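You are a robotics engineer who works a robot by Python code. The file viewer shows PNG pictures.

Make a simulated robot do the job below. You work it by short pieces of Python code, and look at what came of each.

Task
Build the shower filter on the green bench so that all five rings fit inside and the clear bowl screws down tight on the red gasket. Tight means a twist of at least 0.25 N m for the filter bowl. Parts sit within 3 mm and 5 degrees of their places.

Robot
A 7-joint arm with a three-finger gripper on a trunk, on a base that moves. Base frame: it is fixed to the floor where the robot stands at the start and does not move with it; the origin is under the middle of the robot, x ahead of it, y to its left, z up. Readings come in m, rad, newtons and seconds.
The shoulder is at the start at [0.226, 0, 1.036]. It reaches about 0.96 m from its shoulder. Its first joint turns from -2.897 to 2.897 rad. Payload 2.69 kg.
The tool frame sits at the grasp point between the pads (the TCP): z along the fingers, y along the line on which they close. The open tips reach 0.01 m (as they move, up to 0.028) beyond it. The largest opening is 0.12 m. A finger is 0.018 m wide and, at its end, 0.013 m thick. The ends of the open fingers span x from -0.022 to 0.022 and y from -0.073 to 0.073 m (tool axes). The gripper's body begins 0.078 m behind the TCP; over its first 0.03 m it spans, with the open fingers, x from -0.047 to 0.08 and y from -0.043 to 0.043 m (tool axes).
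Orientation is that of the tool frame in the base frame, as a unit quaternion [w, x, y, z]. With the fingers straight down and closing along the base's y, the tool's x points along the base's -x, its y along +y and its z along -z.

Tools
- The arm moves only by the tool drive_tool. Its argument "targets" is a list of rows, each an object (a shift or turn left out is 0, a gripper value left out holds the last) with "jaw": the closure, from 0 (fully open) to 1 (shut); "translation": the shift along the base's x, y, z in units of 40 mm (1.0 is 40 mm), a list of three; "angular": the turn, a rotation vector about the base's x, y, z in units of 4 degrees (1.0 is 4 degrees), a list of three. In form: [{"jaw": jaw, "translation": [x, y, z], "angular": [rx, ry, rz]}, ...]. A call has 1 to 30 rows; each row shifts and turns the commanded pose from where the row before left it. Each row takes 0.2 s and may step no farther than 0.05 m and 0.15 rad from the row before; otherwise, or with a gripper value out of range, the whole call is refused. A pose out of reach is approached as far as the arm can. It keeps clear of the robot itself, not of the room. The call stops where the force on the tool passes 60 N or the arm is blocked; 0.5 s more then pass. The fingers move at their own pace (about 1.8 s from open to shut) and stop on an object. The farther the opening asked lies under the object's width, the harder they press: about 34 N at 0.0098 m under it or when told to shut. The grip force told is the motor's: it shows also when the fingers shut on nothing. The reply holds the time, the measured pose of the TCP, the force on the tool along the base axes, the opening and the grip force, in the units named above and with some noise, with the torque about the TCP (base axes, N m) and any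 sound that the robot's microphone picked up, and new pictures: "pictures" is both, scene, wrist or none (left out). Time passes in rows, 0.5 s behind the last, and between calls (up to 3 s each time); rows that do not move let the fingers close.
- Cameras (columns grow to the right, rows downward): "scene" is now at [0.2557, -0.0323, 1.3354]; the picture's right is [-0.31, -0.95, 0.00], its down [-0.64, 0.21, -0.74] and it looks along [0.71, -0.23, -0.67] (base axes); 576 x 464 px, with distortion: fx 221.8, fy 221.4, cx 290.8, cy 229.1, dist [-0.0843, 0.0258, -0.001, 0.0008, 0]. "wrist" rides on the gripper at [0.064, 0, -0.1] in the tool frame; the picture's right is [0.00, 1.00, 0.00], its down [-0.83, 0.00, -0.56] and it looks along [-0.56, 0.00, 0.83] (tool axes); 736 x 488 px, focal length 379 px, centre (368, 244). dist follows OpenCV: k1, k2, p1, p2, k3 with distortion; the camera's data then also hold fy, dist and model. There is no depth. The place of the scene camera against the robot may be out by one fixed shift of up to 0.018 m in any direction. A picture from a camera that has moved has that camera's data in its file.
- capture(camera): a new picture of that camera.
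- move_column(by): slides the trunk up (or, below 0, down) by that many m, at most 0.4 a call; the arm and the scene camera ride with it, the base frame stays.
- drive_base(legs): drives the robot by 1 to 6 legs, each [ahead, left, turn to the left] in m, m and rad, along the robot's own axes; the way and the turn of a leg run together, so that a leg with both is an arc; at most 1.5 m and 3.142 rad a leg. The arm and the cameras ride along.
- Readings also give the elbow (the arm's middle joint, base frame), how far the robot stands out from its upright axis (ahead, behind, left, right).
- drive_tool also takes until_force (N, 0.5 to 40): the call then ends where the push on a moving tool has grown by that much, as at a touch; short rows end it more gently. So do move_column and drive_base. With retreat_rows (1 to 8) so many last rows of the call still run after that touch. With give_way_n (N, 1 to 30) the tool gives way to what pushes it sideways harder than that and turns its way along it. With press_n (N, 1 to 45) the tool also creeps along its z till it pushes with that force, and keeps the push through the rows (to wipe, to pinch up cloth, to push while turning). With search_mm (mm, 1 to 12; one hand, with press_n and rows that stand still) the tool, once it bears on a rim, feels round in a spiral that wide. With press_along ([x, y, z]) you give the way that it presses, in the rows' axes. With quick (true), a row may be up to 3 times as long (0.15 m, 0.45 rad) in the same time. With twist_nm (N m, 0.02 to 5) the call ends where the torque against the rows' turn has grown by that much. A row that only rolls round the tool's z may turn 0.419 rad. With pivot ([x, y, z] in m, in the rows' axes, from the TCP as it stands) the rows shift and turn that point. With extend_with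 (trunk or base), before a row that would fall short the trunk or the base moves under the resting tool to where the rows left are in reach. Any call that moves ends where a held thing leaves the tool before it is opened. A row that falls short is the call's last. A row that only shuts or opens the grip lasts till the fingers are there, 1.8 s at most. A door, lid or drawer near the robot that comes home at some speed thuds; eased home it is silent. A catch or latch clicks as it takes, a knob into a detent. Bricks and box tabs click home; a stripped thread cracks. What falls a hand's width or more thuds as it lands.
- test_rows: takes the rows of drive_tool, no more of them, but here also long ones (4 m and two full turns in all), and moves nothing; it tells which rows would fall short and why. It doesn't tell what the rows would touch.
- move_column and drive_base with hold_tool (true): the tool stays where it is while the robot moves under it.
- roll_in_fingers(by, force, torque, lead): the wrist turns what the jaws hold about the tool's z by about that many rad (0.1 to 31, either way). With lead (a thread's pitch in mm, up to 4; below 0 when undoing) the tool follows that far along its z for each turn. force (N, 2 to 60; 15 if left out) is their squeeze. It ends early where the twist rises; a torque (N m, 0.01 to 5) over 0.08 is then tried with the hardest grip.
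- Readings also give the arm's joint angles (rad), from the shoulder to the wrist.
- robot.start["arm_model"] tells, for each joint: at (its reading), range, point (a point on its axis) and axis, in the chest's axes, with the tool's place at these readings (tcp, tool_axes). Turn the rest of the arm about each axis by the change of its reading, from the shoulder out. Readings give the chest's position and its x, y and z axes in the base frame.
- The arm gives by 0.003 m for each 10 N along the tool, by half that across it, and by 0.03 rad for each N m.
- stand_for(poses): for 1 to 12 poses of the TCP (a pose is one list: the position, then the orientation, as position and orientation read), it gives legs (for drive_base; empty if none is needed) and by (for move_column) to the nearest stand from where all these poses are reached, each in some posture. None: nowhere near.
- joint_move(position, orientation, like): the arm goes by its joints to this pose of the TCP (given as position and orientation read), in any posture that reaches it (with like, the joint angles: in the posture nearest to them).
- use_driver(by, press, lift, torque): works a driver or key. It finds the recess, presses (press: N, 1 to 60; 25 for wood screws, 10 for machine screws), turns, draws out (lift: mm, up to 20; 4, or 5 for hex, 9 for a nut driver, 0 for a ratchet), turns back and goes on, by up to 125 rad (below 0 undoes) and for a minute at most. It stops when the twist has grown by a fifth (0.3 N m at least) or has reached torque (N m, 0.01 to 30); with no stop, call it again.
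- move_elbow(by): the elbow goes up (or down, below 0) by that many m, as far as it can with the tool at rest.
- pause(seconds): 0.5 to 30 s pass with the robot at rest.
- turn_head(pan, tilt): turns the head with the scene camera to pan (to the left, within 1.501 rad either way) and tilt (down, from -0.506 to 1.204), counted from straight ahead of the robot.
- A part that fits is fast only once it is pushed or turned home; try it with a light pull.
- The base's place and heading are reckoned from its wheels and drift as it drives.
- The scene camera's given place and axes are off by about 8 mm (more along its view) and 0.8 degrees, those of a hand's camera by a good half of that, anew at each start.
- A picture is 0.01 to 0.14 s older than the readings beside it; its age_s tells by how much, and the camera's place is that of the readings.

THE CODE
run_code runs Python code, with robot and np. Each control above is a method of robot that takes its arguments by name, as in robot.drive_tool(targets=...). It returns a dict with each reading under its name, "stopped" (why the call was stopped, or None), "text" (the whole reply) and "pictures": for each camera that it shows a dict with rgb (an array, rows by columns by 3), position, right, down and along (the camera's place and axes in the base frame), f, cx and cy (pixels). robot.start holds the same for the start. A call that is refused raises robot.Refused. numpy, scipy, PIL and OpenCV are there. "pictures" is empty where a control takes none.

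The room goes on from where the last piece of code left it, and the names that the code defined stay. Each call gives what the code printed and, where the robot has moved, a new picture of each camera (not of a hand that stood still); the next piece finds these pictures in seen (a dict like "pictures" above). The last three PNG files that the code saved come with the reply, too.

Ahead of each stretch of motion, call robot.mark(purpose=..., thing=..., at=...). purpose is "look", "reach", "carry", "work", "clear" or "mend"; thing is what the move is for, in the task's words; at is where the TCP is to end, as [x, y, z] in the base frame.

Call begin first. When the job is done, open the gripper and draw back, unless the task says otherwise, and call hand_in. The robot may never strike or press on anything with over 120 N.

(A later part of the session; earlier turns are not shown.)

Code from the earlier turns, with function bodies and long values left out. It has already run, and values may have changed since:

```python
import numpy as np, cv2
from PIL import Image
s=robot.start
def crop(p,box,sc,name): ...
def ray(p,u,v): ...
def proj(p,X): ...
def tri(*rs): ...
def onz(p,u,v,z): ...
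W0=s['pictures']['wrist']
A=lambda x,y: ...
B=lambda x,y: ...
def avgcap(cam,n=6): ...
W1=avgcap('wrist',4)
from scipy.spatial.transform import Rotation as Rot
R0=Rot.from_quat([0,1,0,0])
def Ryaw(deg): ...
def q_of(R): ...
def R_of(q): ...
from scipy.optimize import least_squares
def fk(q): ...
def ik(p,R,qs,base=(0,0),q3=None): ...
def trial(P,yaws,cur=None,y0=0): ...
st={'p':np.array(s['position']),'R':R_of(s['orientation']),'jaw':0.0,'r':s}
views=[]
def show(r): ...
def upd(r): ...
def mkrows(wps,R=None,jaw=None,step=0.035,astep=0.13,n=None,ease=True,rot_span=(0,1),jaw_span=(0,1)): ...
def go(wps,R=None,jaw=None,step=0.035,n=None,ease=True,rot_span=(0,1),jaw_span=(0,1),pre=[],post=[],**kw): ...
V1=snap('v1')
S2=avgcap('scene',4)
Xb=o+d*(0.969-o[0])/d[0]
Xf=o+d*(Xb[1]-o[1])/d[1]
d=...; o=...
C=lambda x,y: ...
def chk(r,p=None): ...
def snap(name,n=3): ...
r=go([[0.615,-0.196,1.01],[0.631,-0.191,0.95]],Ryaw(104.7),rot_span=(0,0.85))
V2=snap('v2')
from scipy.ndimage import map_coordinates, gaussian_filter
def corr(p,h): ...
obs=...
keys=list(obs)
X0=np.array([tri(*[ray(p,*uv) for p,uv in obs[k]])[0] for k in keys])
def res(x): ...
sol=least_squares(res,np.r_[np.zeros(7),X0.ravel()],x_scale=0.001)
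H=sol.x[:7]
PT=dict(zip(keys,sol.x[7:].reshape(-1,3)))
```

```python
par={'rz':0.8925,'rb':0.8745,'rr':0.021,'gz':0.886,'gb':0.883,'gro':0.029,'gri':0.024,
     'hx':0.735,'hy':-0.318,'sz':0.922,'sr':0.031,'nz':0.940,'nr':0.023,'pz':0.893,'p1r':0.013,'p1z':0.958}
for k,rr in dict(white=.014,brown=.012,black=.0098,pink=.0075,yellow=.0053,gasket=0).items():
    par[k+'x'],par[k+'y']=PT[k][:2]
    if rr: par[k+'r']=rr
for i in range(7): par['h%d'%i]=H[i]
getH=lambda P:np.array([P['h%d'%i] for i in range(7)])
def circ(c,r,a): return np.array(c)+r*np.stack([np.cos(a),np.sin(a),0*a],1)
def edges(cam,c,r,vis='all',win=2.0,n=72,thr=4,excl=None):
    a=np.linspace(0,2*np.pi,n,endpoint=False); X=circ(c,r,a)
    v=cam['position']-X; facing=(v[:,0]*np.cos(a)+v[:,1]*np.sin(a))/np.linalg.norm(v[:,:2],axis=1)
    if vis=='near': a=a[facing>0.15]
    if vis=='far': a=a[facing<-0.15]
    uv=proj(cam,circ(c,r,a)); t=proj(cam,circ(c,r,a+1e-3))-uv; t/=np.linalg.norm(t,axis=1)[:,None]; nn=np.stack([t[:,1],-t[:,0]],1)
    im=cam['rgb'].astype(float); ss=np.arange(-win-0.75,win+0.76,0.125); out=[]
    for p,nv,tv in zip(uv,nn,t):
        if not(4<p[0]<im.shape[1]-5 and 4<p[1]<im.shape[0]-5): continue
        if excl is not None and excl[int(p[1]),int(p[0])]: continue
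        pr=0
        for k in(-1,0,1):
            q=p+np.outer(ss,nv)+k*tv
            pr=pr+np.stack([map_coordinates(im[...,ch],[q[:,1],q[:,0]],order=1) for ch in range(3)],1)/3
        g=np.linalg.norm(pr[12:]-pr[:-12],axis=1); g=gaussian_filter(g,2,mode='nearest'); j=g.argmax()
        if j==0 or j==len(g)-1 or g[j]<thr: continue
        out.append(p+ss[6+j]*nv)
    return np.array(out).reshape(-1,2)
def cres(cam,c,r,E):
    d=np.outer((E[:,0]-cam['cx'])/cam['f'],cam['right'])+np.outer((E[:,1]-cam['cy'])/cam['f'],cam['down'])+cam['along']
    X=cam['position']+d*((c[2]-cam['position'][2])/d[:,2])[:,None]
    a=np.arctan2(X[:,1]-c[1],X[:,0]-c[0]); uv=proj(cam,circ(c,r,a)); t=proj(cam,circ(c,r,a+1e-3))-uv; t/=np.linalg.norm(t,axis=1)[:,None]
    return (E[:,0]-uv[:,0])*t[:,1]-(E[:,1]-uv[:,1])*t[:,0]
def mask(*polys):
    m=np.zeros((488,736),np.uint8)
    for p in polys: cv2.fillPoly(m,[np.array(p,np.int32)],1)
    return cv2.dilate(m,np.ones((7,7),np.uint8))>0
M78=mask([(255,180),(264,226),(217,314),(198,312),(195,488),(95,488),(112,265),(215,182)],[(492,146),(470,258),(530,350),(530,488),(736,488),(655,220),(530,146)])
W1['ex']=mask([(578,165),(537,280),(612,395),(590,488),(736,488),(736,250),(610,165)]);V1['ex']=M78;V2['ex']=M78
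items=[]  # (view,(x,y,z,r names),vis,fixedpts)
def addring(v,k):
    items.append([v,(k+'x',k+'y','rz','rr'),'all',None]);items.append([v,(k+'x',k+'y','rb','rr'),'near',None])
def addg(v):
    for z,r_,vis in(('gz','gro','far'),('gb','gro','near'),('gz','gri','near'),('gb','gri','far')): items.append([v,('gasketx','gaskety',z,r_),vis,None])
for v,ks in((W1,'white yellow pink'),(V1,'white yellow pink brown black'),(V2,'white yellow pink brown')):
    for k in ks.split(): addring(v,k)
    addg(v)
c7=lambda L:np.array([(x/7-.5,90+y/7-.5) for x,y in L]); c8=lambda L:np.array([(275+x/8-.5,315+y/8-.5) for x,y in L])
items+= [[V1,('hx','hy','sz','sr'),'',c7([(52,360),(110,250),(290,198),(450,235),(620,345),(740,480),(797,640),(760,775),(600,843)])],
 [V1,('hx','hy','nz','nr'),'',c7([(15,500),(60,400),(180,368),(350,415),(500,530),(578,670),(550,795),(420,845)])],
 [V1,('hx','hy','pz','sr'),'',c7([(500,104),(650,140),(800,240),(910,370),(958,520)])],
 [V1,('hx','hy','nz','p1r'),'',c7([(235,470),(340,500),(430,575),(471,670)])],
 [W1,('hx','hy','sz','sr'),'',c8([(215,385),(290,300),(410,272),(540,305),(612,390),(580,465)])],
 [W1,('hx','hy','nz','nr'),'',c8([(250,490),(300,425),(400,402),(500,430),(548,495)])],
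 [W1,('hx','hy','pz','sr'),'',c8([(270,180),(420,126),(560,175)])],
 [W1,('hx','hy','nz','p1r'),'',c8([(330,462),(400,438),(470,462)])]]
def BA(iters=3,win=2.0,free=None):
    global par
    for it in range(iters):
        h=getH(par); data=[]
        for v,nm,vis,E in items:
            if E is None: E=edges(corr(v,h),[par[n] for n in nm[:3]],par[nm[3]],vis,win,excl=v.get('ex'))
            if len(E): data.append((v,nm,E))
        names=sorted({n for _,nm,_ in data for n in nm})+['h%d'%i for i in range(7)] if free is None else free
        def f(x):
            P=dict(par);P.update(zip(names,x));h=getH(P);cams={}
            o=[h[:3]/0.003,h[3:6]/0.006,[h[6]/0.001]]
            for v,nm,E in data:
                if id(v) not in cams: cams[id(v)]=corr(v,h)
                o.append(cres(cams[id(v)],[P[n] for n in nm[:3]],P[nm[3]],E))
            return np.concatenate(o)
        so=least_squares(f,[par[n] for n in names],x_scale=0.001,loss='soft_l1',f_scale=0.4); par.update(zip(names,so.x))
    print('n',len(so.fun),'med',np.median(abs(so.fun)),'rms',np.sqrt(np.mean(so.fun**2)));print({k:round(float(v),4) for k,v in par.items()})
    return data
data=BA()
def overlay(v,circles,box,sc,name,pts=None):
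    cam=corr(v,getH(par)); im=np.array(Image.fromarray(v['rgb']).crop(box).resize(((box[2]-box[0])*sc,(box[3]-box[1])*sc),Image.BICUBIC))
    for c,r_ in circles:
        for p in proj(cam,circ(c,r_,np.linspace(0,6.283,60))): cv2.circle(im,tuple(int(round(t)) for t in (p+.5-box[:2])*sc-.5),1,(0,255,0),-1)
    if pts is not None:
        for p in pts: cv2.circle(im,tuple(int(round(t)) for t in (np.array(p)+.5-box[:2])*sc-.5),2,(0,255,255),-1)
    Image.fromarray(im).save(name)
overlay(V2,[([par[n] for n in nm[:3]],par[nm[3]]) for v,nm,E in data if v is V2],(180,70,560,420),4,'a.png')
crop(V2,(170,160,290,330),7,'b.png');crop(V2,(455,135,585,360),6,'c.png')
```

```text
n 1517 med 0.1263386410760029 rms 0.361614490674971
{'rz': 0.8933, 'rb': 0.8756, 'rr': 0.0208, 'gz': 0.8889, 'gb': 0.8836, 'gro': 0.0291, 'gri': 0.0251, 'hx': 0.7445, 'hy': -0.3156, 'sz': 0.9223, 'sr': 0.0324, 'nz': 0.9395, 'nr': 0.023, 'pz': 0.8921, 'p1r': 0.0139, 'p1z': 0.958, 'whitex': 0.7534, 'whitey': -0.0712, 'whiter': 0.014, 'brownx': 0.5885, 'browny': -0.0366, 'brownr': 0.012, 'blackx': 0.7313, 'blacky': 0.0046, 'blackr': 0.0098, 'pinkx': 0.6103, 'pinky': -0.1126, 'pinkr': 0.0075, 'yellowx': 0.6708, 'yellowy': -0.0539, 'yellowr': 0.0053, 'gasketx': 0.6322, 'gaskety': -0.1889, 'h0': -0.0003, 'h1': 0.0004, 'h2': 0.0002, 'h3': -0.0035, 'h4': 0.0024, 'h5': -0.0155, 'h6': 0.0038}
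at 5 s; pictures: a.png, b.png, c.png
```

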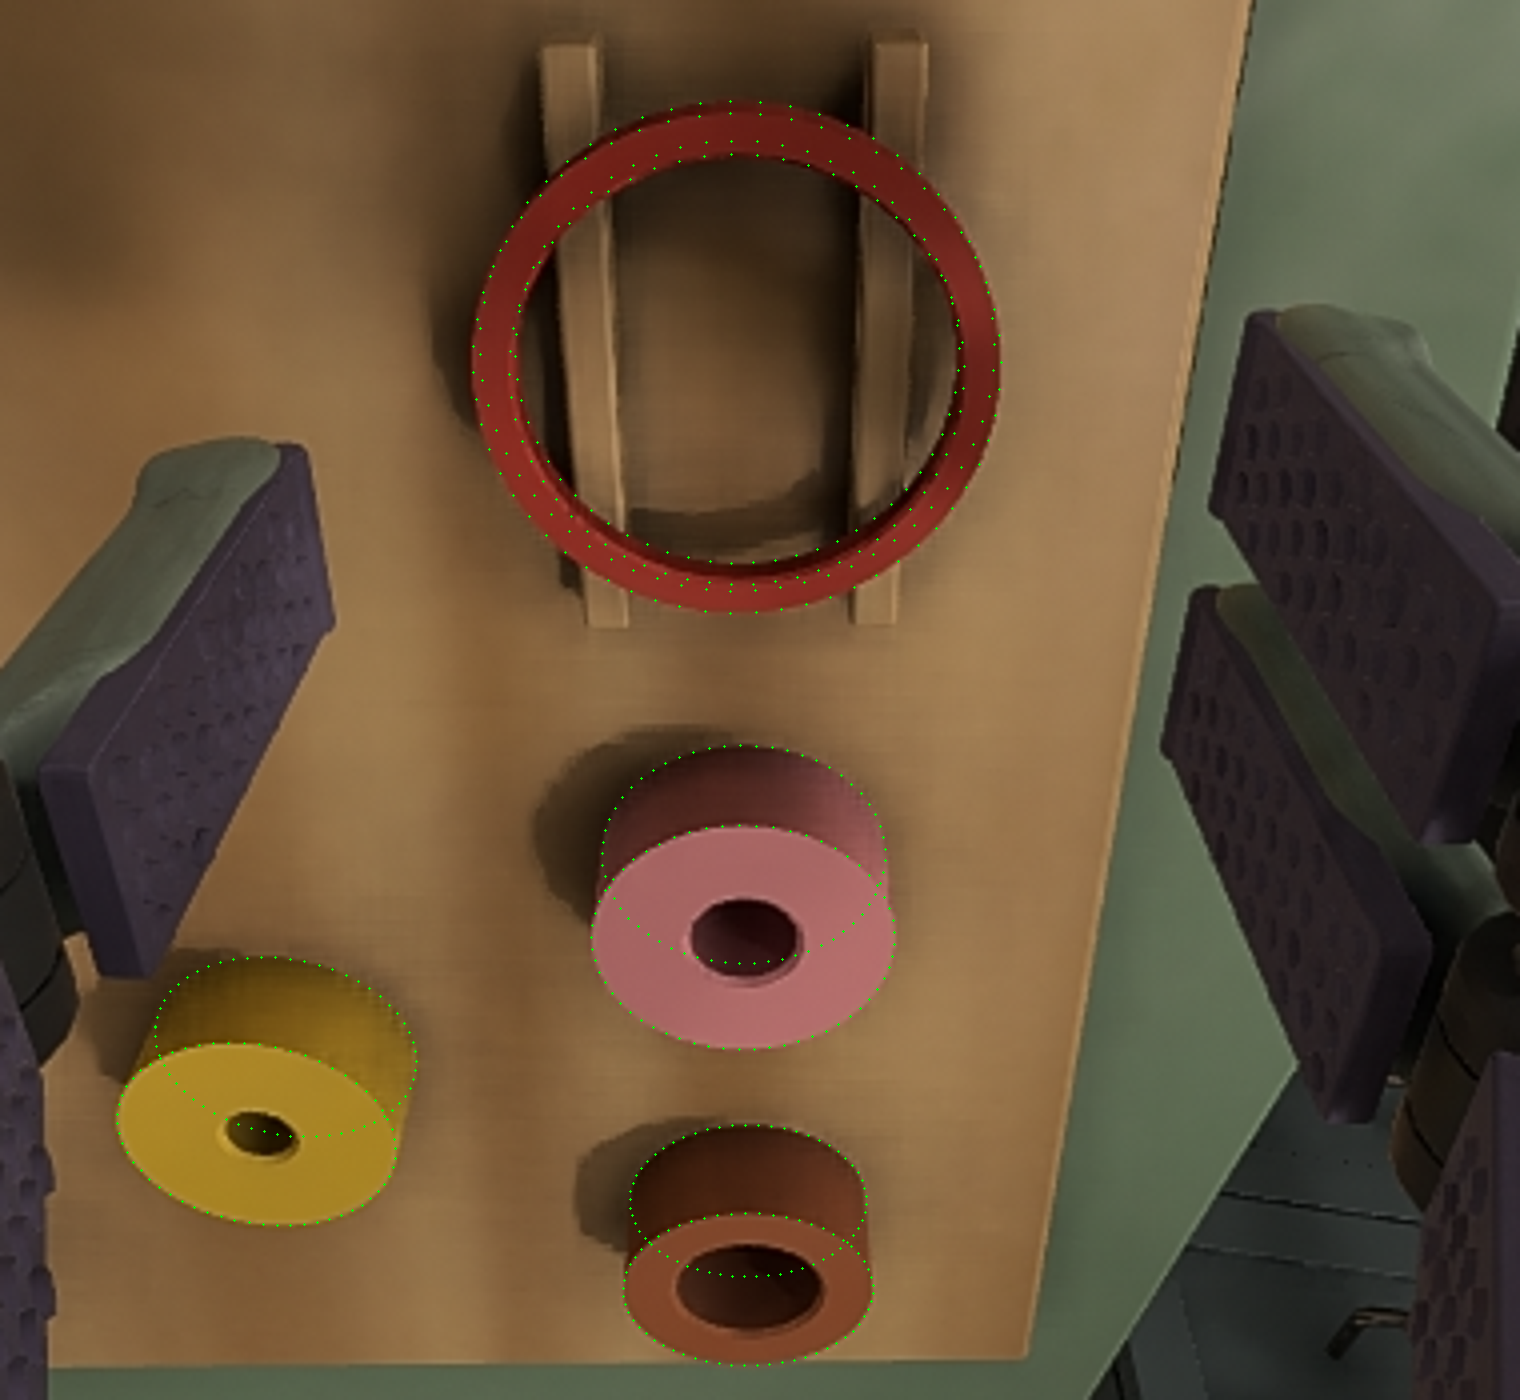

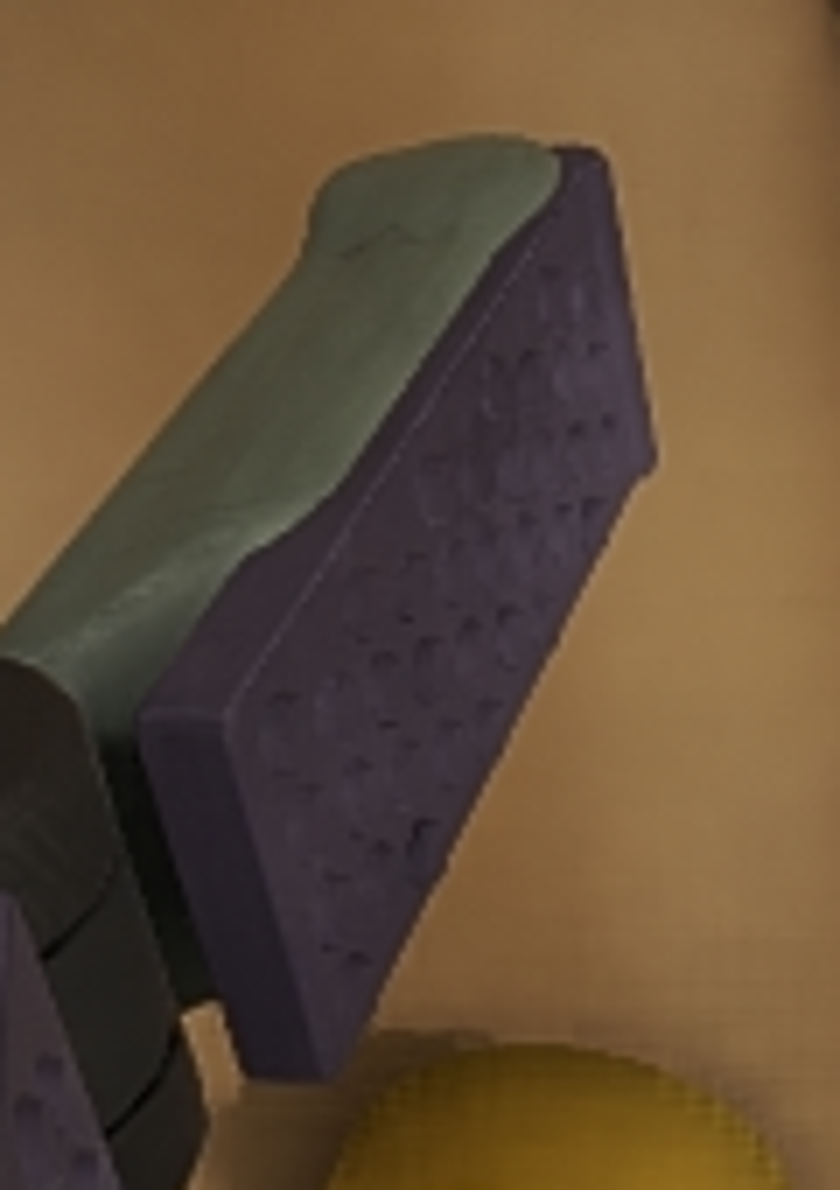

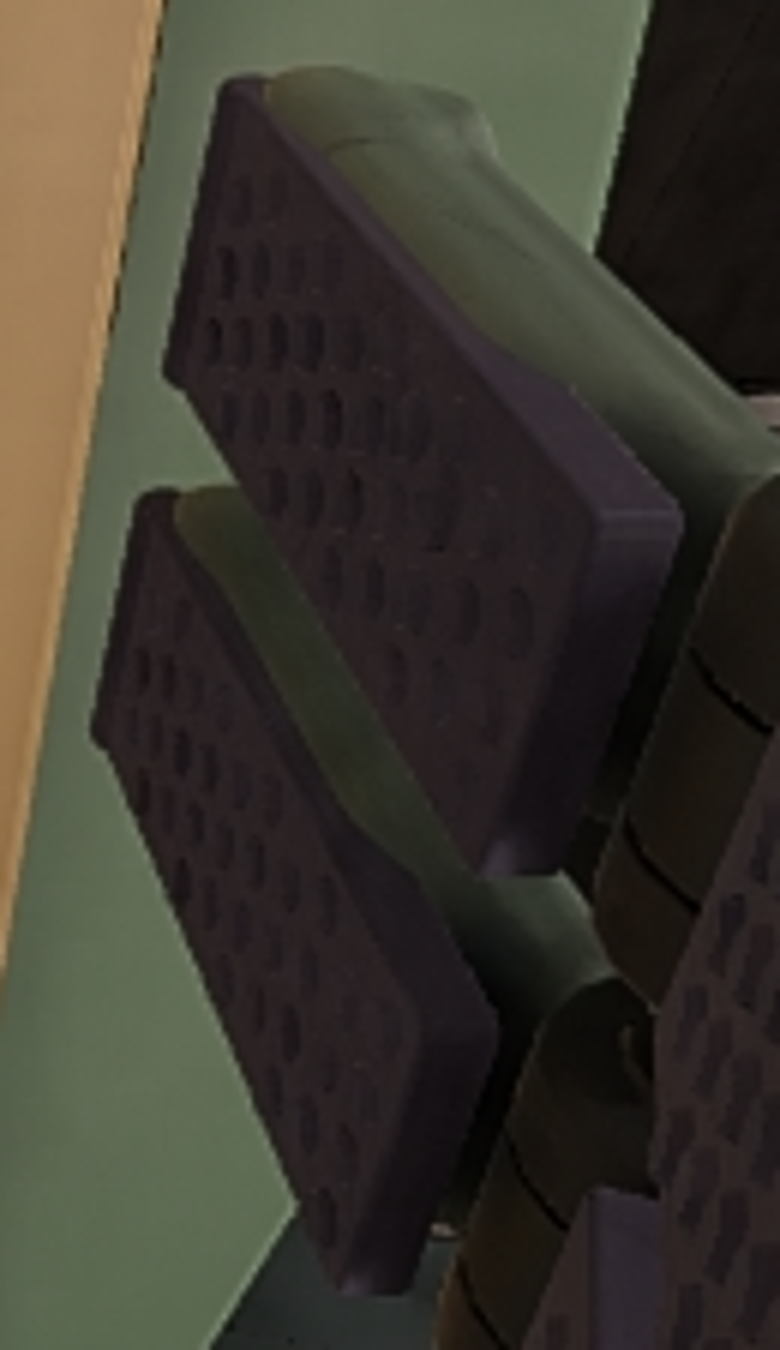

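```python
def camM(p):
    M=np.stack([p['right'],p['down'],p['along']],1); U,_,Vt=np.linalg.svd(M); return U@Vt
def handeye():
    ts=[];Rs=[]
    for v in views:
        r_=v['rd'];R=R_of(r_['orientation'])
        ts.append(R.inv().apply(v['position']-np.array(r_['position'])));Rs.append(R.inv()*Rot.from_matrix(camM(v)))
    return np.mean(ts,0),Rot.concatenate(Rs).mean()
HT,HR=handeye();print(HT,HR.as_matrix().T)
def toolpose(v):
    R=Rot.from_matrix(camM(v))*HR.inv(); return v['position']-R.apply(HT),R
def toolcam(h,rgb=None):
    M=HR.as_matrix(); return corr({'position':HT,'right':M[:,0],'down':M[:,1],'along':M[:,2],'f':379.2,'cx':368.,'cy':244.,'rgb':rgb},h)
b7=lambda x,y:(170+x/7-.5,160+y/7-.5); c6=lambda x,y:(455+x/6-.5,135+y/6-.5)
padobs=[((0,1,-1,0),b7(608,148)),((0,-1,-1,0),b7(659,470)),((0,1,-1,1),b7(228,712)),((0,-1,-1,1),b7(332,1083)),
((1,1,1,0),c6(220,77)),((1,-1,1,0),c6(162,382)),((1,1,1,1),c6(598,513)),((1,-1,1,1),c6(481,877)),
((-1,1,1,0),c6(135,491)),((-1,-1,1,0),c6(89,744)),((-1,1,1,1),c6(420,1020)),((-1,-1,1,1),c6(334,1293))]
def padres(h,g):
    cam=toolcam(h);o=[]
    for (a,b,sg,k),uv in padobs:
        o.append(proj(cam,[a*g[0]+b*g[1],sg*g[2+k],g[4+k]])[0]-uv)
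    o.append([(g[0]-.013)/.0003,(g[1]-.009)/.0005,(g[2]-.039)/.0005,(g[3]-.0393)/.0005])
    return np.concatenate(o)
f=lambda x:np.r_[padres(x[:7],x[7:])/0.4,x[:3]/.003,x[3:6]/.006,x[6]/.001]
so=least_squares(f,np.r_[np.zeros(7),.013,.009,.039,.039,.02,-.015],x_scale=.001);print(so.x,so.fun.round(1)); print(toolcam(so.x[:7])['position'],toolcam(getH(par))['position'],toolcam(H)['position'])
h=getH(par)
for v,nm,E in data:
    e=cres(corr(v,h),[par[n] for n in nm[:3]],par[nm[3]],E);print(v['name'],nm[0],nm[2:],len(e),round(e.mean(),2),round(e.std(),2))
```

```text
[ 0.064  -0.0005 -0.0995] [[ 0.0048  1.     -0.0016]
 [-0.8317  0.0031 -0.5552]
 [-0.5552  0.004   0.8317]]
[-0.0009  0.0005  0.0003 -0.0056  0.0019 -0.0103 -0.0001  0.0128  0.0088  0.0384  0.0402  0.0176 -0.0272] [-0.8  1.4 -0.7 -1.3  0.1 -0.9  1.3  0.9  0.8  1.  -0.4 -1.7  0.1 -2.2 -3.1  1.1  0.8  2.5 -0.5 -2.6  2.5  0.5 -0.2  1.4 -1.9 -0.8 -3.2  4.3 -0.3
  0.2  0.1 -0.9  0.3 -1.7 -0.1]
[ 0.0633 -0.0014 -0.0995] [ 0.0635 -0.0008 -0.0996] [ 0.0618  0.0007 -0.0994]
start whitex ('rz', 'rr') 60 -0.11 0.12
start whitex ('rb', 'rr') 31 -0.06 0.13
start yellowx ('rz', 'rr') 72 -0.05 0.16
start yellowx ('rb', 'rr') 31 -0.21 0.2
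start pinkx ('rz', 'rr') 72 -0.05 0.1
start pinkx ('rb', 'rr') 28 0.22 0.59
start gasketx ('gz', 'gro') 35 -0.07 0.12
start gasketx ('gb', 'gro') 31 0.14 0.41
start gasketx ('gz', 'gri') 31 0.16 0.34
start gasketx ('gb', 'gri') 25 -0.2 0.93
v1 whitex ('rz', 'rr') 72 -0.13 0.15
v1 whitex ('rb', 'rr') 29 0.22 0.47
v1 yellowx ('rz', 'rr') 72 -0.07 0.09
v1 yellowx ('rb', 'rr') 29 0.07 0.53
v1 pinkx ('rz', 'rr') 71 -0.06 0.19
v1 pinkx ('rb', 'rr') 28 0.06 0.29
v1 brownx ('rz', 'rr') 40 0.16 0.14
v1 brownx ('rb', 'rr') 19 0.11 0.12
v1 blackx ('rz', 'rr') 69 0.05 0.26
v1 blackx ('rb', 'rr') 32 0.14 0.08
v1 gasketx ('gz', 'gro') 36 0.02 0.11
v1 gasketx ('gb', 'gro') 27 -0.02 0.36
v1 gasketx ('gz', 'gri') 25 -0.15 0.42
v1 gasketx ('gb', 'gri') 24 -0.55 0.89
v2 whitex ('rz', 'rr') 42 -0.01 0.14
v2 whitex ('rb', 'rr') 9 0.09 0.7
v2 yellowx ('rz', 'rr') 71 -0.03 0.22
v2 yellowx ('rb', 'rr') 30 0.08 0.44
v2 pinkx ('rz', 'rr') 71 0.02 0.16
v2 pinkx ('rb', 'rr') 29 0.05 0.24
v2 brownx ('rz', 'rr') 71 0.07 0.33
v2 brownx ('rb', 'rr') 31 0.03 0.09
v2 gasketx ('gz', 'gro') 43 -0.02 0.19
v2 gasketx ('gb', 'gro') 20 0.16 0.43
v2 gasketx ('gz', 'gri') 23 0.22 0.63
v2 gasketx ('gb', 'gri') 38 0.13 0.43
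v1 hx ('sz', 'sr') 9 0.04 0.25
v1 hx ('nz', 'nr') 8 0.01 0.14
v1 hx ('pz', 'sr') 5 -0.08 0.43
v1 hx ('nz', 'p1r') 4 -0.04 0.16
start hx ('sz', 'sr') 6 0.11 0.52
start hx ('nz', 'nr') 5 -0.14 0.46
start hx ('pz', 'sr') 3 -0.06 0.36
start hx ('nz', 'p1r') 3 0.08 0.11
at 5 s; pictures: none, as the robot has not moved
```

```python
def sync(v):
    p,R=toolpose(v); st['p']=p; st['R']=R; print('true',p,(R*R0.inv()).as_euler('ZYX',degrees=True).round(2),'zaxis',R.apply([0,0,1]))
for v in views: print(toolpose(v)[0],toolpose(v)[1].apply([0,0,1]))
sync(V2)
robot.mark(purpose='reach',thing='red gasket',at=[0.6322,-0.189,0.906])
r=go([[0.6322,-0.189,0.9075]],Ryaw(104.7),jaw=0.44,n=4)
V3=snap('v3'); sync(V3)
crop(V3,(180,90,560,360),4,'a.png')
```

```text
[ 0.3953 -0.2669  1.1481] [-0.0001 -0.0015 -1.    ]
[ 0.5632 -0.2148  1.0585] [ 0.003 -0.004 -1.   ]
[ 0.6313 -0.1916  0.9482] [-0.0074  0.001  -1.    ]
true [ 0.6313 -0.1916  0.9482] [104.57  -0.16   0.4 ] zaxis [-0.0074  0.001  -1.    ]
t 6.1 p [0.6336, -0.1897, 0.9083] ypr [104.54  -0.09   0.07] F [0.5, 0.9, 0.0] T [0.03, 0.02, -0.02] w 0.0664 ff 0.0 stop None q [-0.579, 1.876, 1.487, 1.95, 1.255, 1.532, -0.063] chest [0.126, -0.0001, 1.0356]
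   extra {"joints allow a turn about the tool's z of": [3.142, -2.967]}
true [ 0.6345 -0.1896  0.9091] [104.63  -0.08  -0.09] zaxis [ 0.0011  0.0018 -1.    ]
at 6 s; pictures: scene, wrist, a.png
```

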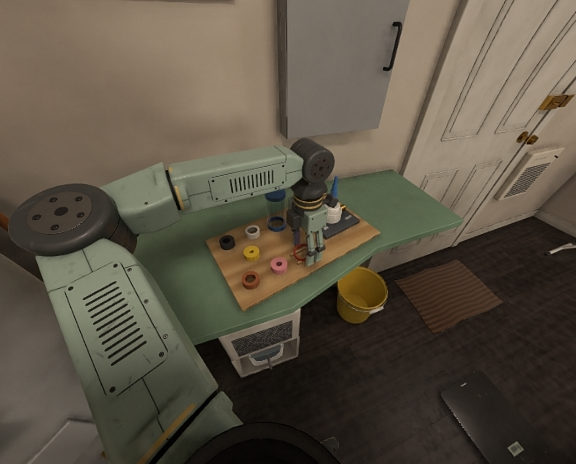

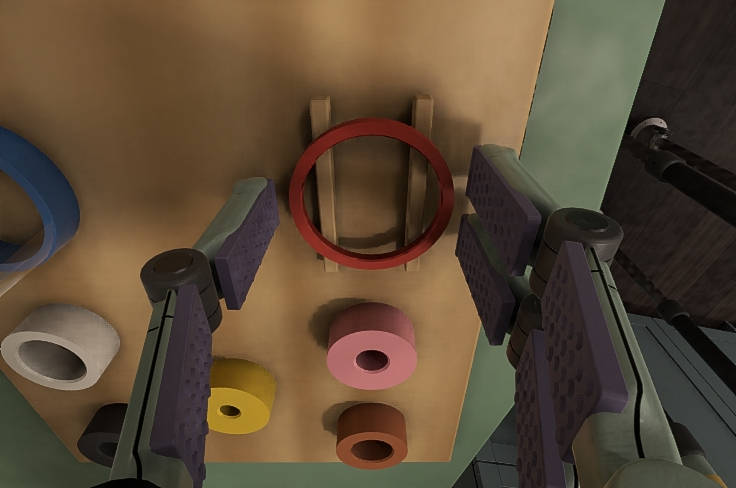

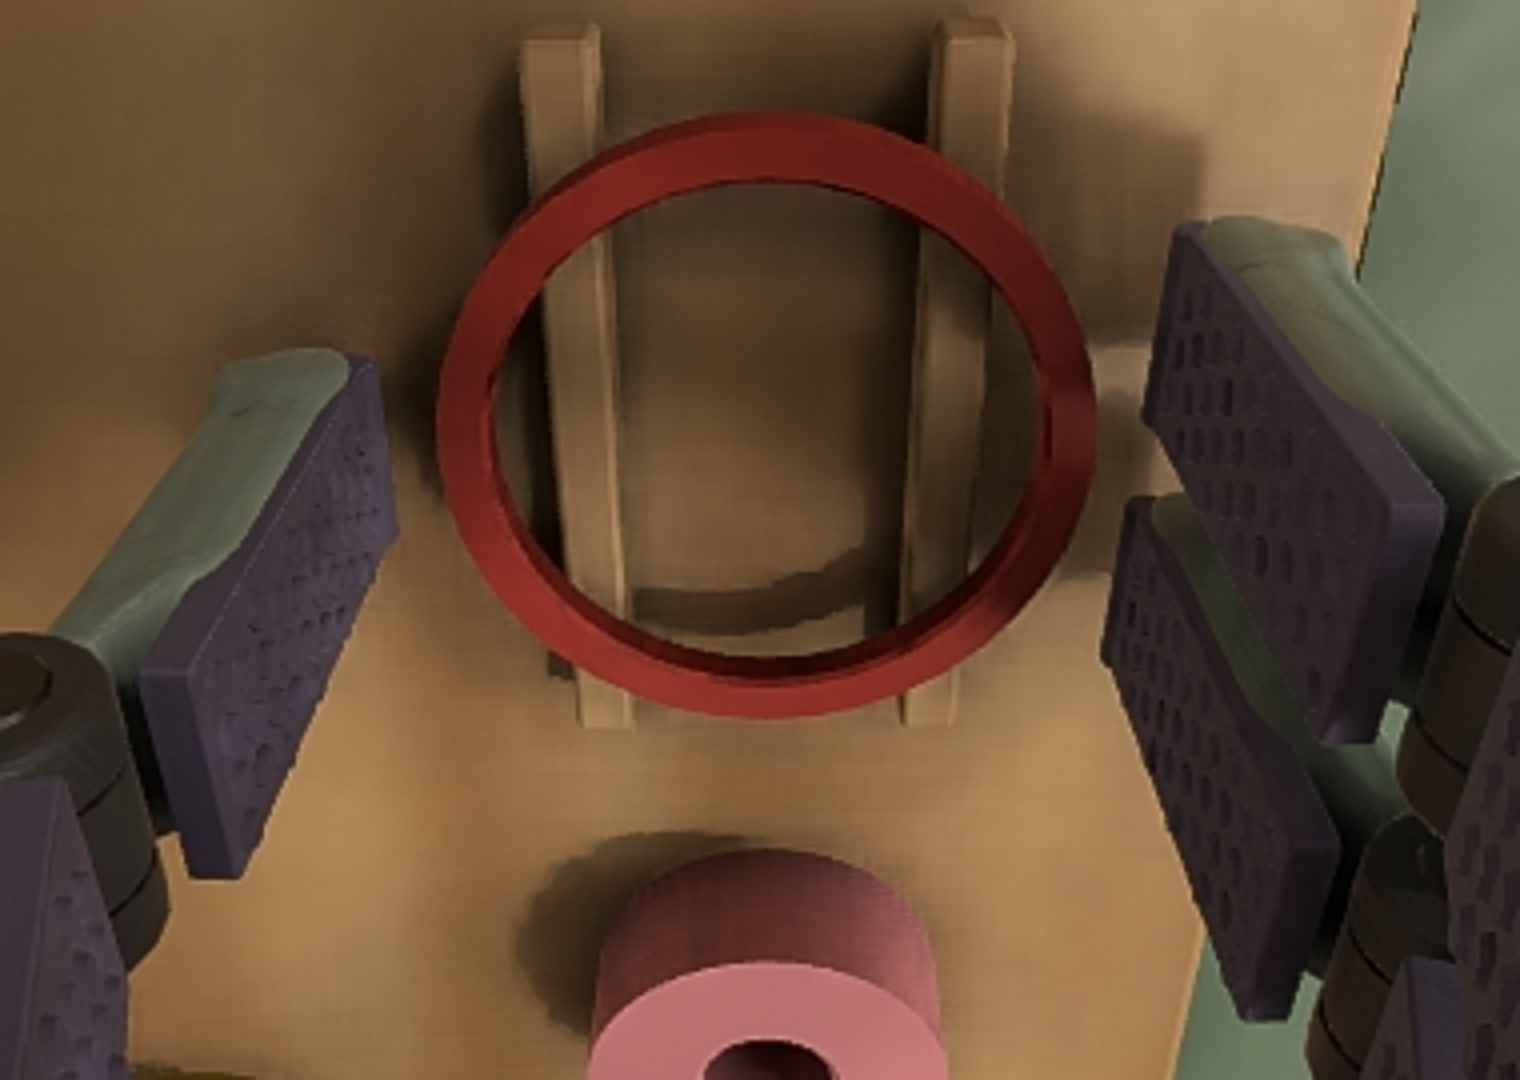

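```python
a4=lambda x,y:(180+x/4-.5,90+y/4-.5)
padobs78=padobs
padobs66=[((0,1,-1,0),a4(377,357)),((0,-1,-1,0),a4(400,535)),((0,1,-1,1),a4(189,670)),((0,-1,-1,1),a4(241,880)),
((1,1,1,0),a4(1175,222)),((1,-1,1,0),a4(1141,424)),((1,1,1,1),a4(1392,503)),((1,-1,1,1),a4(1321,744)),
((-1,1,1,0),a4(1127,496)),((-1,-1,1,0),a4(1099,664)),((-1,1,1,1),a4(1288,843)),((-1,-1,1,1),a4(1240,1021))]
def padfit(h,po,w):
    cam=toolcam(h)
    f=lambda g:np.concatenate([proj(cam,[a*.0129+b*.0089+g[4],sg*g[k]+g[5],g[2+k]])[0]-uv for (a,b,sg,k),uv in po]+[[g[4]/.0004,g[5]/.001]])
    so=least_squares(f,[w/2,w/2,.02,-.02,0,0],x_scale=.001);print(w,so.x,so.fun.std().round(2))
M66=mask([(275,178),(281,226),(240,312),(222,312),(208,488),(105,488),(140,260),(232,180)],[(472,143),(454,256),(488,346),(515,350),(515,488),(736,488),(625,215),(515,146)])
V3['ex']=M66
for k in 'white yellow pink brown'.split(): addring(V3,k)
addg(V3)
def vcam(v,P):
    h=getH(P); n=v['name']
    if n+'_0' not in P: return corr(v,h)
    d=np.array([P[n+'_%d'%i] for i in range(6)]); c=corr(v,h); Rd=Rot.from_rotvec(d[3:])
    c['position']=c['position']+d[:3]
    for k in('right','down','along'): c[k]=Rd.apply(c[k])
    return c
def BA(iters=2,win=2.0,pr=True):
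    global par
    for it in range(iters):
        data=[]
        for v,nm,vis,E in items:
            for i in range(6): par.setdefault(v['name']+'_%d'%i,0.)
            if E is None: E=edges(vcam(v,par),[par[n] for n in nm[:3]],par[nm[3]],vis,win if it else win*2,n=48,excl=v.get('ex'))
            if len(E): data.append((v,nm,E))
        vs=sorted({v['name'] for v,_,_ in data}); vn=[n+'_%d'%i for n in vs for i in range(6)]
        names=sorted({n for _,nm,_ in data for n in nm})+['h%d'%i for i in range(7)]+vn
        sig=np.tile([.0003]*3+[.0007]*3,len(vs))
        def f(x):
            P=dict(par);P.update(zip(names,x));h=getH(P);cams={}
            o=[h[:3]/0.0012,h[3:6]/0.006,[h[6]/0.002],np.array([P[n] for n in vn])/sig]
            for v,nm,E in data:
                if id(v) not in cams: cams[id(v)]=vcam(v,P)
                e=cres(cams[id(v)],[P[n] for n in nm[:3]],P[nm[3]],E)
                o.append(1.5*e/(1+(e/0.4)**2)**0.25)
            return np.concatenate(o)
        so=least_squares(f,[par[n] for n in names],x_scale=0.001,max_nfev=12); par.update(zip(names,so.x))
    print('n',len(so.fun),'med',np.median(abs(so.fun)));print({k:round(float(v),4) for k,v in par.items() if '_' not in k})
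    for n in vs: print(n,np.array([par[n+'_%d'%i] for i in range(6)]))
    return data
data=BA(3)
h=getH(par);print(toolcam(h)['position']);padfit(h,padobs78,.078);padfit(h,padobs66,.0664)
def intool(v,X):
    c=vcam(v,par);t=toolcam(getH(par));return t['position']+camM(t)@camM(c).T@(np.array(X)-c['position'])
print(intool(V3,[par['gasketx'],par['gaskety'],par['gz']]),intool(V3,[par['gasketx'],par['gaskety'],par['gb']]))
```

```text
n 1376 med 0.1799157632100589
{'rz': 0.8928, 'rb': 0.8749, 'rr': 0.021, 'gz': 0.8878, 'gb': 0.8827, 'gro': 0.0294, 'gri': 0.0254, 'hx': 0.7455, 'hy': -0.3179, 'sz': 0.9202, 'sr': 0.0326, 'nz': 0.9377, 'nr': 0.0232, 'pz': 0.8897, 'p1r': 0.014, 'p1z': 0.958, 'whitex': 0.7554, 'whitey': -0.072, 'whiter': 0.014, 'brownx': 0.5896, 'browny': -0.0354, 'brownr': 0.012, 'blackx': 0.7338, 'blacky': 0.0049, 'blackr': 0.0098, 'pinkx': 0.6111, 'pinky': -0.1123, 'pinkr': 0.0075, 'yellowx': 0.6725, 'yellowy': -0.0537, 'yellowr': 0.0053, 'gasketx': 0.6326, 'gaskety': -0.1892, 'h0': -0.0003, 'h1': 0.0003, 'h2': 0.0001, 'h3': -0.0027, 'h4': 0.0013, 'h5': -0.0074, 'h6': -0.0004}
start [-0.0002  0.     -0.0002 -0.      0.0008 -0.0001]
v1 [ 0.0003  0.0001  0.0002  0.0002 -0.0006 -0.0002]
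v2 [ 0.0004 -0.0003  0.0002  0.0004 -0.0004  0.0005]
v3 [-0.0006  0.0002 -0.0002 -0.0003  0.0008 -0.0001]
[ 0.0637 -0.0008 -0.0996]
0.078 [ 0.0388  0.0406  0.0191 -0.0263 -0.0001  0.0006] 0.66
0.0664 [ 0.0334  0.0351  0.021  -0.0246 -0.      0.0006] 0.66
[-0.0004  0.0011  0.021 ] [-0.0004  0.0011  0.0262]
at 6 s; pictures: none, as the robot has not moved
```

```python
J=lambda w:float(1-w/0.12)
T=lambda d,**k:dict(translation=[float(x)/0.04 for x in d],**k)
r=upd(robot.drive_tool(targets=[T([-0.0005,0,-0.003]),T([0,0,-0.0022]),{'jaw':J(0.0545)},{'jaw':J(0.0545)}]))
V4=snap('v4'); sync(V4)
crop(V4,(180,90,560,360),4,'a.png')
```

```text
t 7.6 p [0.6327, -0.188, 0.9032] ypr [104.54   0.     0.  ] F [0.7, -0.5, 0.2] T [0.01, 0.0, 0.02] w 0.0582 ff 11.0 stop None q [-0.579, 1.871, 1.497, 1.957, 1.265, 1.524, -0.066] chest [0.126, -0.0001, 1.0356]
   extra {'mean force': [-0.14, -0.24, 0.0], "joints allow a turn about the tool's z of": [3.142, -2.967]}
true [ 0.6328 -0.1902  0.9029] [104.64  -0.04  -0.08] zaxis [ 0.0012  0.0011 -1.    ]
at 8 s; pictures: scene, wrist, a.png
```

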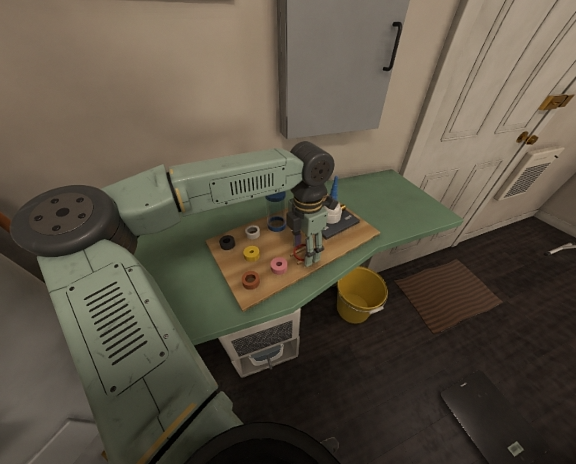

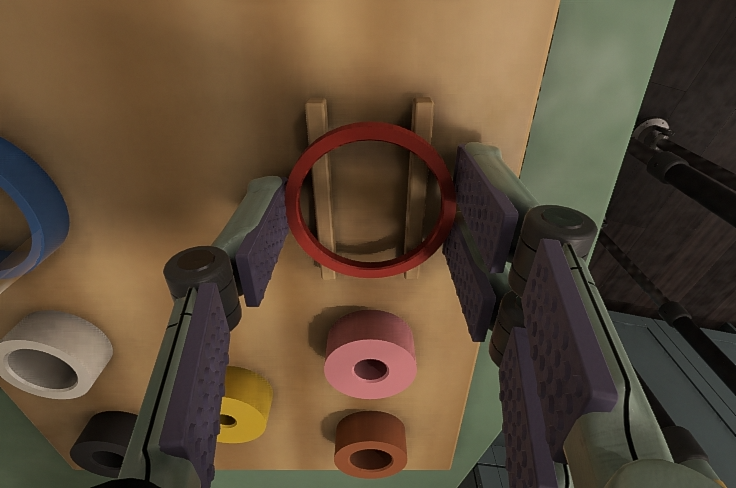

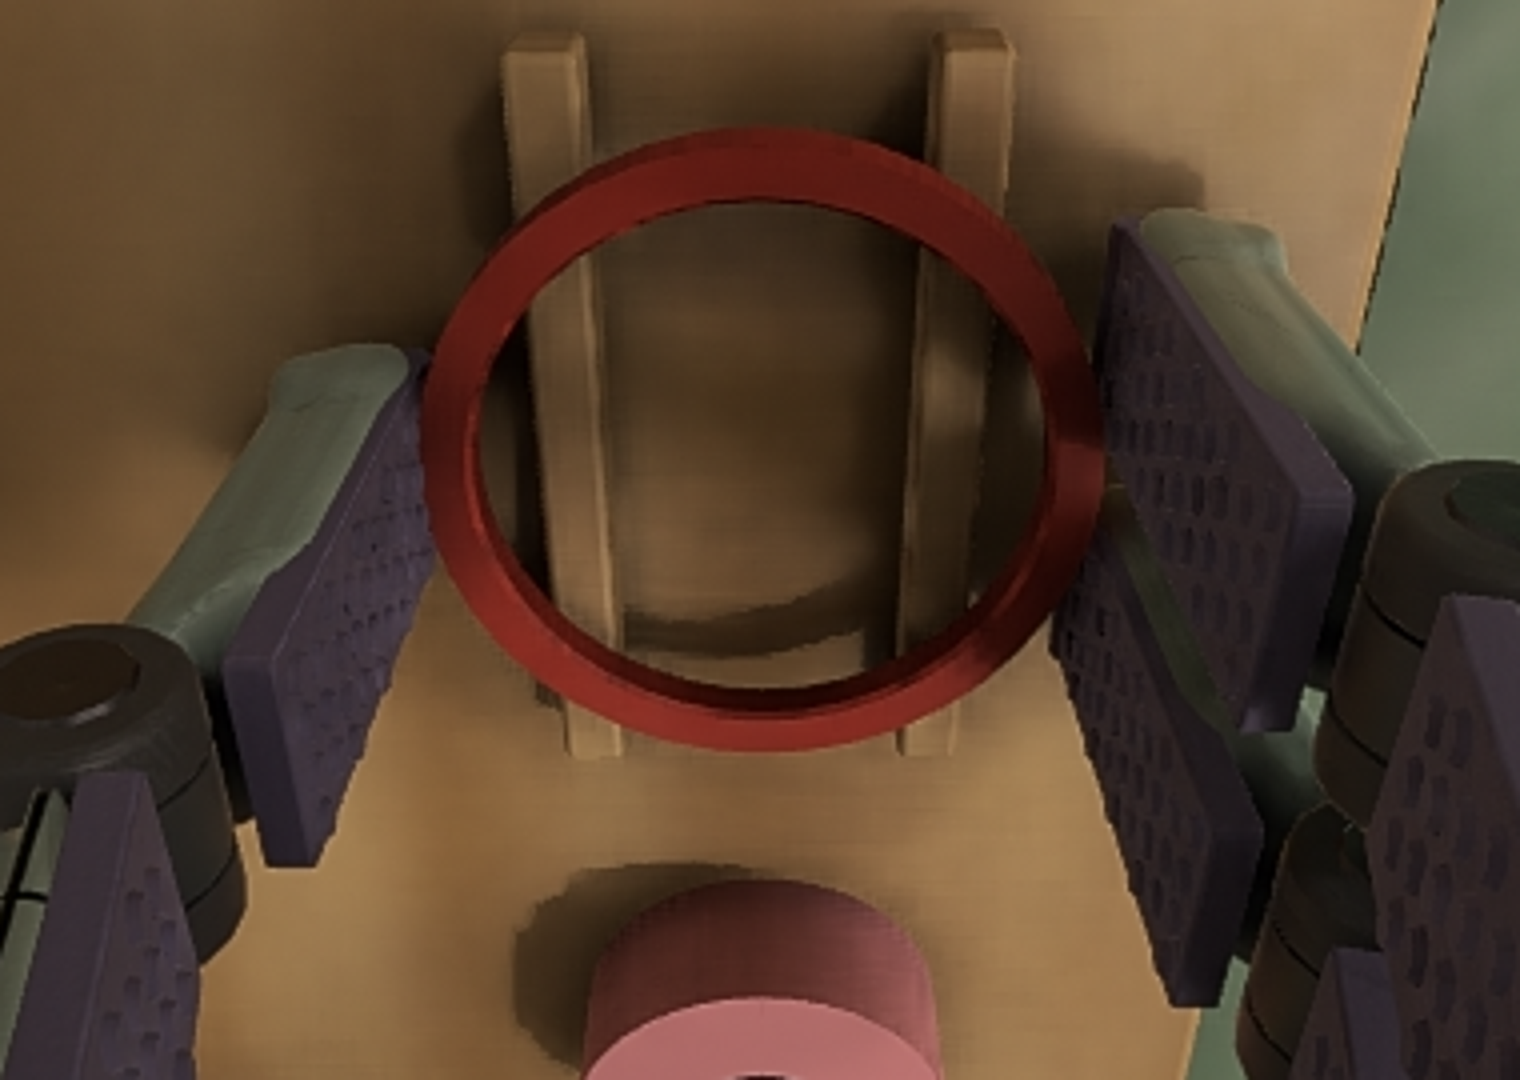

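```python
robot.mark(purpose='carry',thing='red gasket',at=[0.7455,-0.318,0.958])
r=go([[0.636,-0.194,0.97],[0.66,-0.22,1.045],[0.70,-0.268,1.072],[0.7455,-0.318,1.068]],Ryaw(104.7))
V5=snap('v5'); sync(V5)
crop(V5,(180,0,560,330),4,'a.png')
```

```text
t 10.4 p [0.7461, -0.3164, 1.0703] ypr [104.54   0.     0.  ] F [-0.2, 0.0, 0.1] T [0.02, 0.02, -0.02] w 0.0582 ff 10.9 stop None q [0.002, 2.026, 1.527, 0.991, 1.203, 1.848, 0.262] chest [0.1259, 0.0001, 1.0356]
   extra {"joints allow a turn about the tool's z of": [2.793, -3.316]}
true [ 0.7457 -0.3168  1.0714] [104.57   0.02  -0.2 ] zaxis [ 0.0034  0.0005 -1.    ]
at 10 s; pictures: scene, wrist, a.png
```

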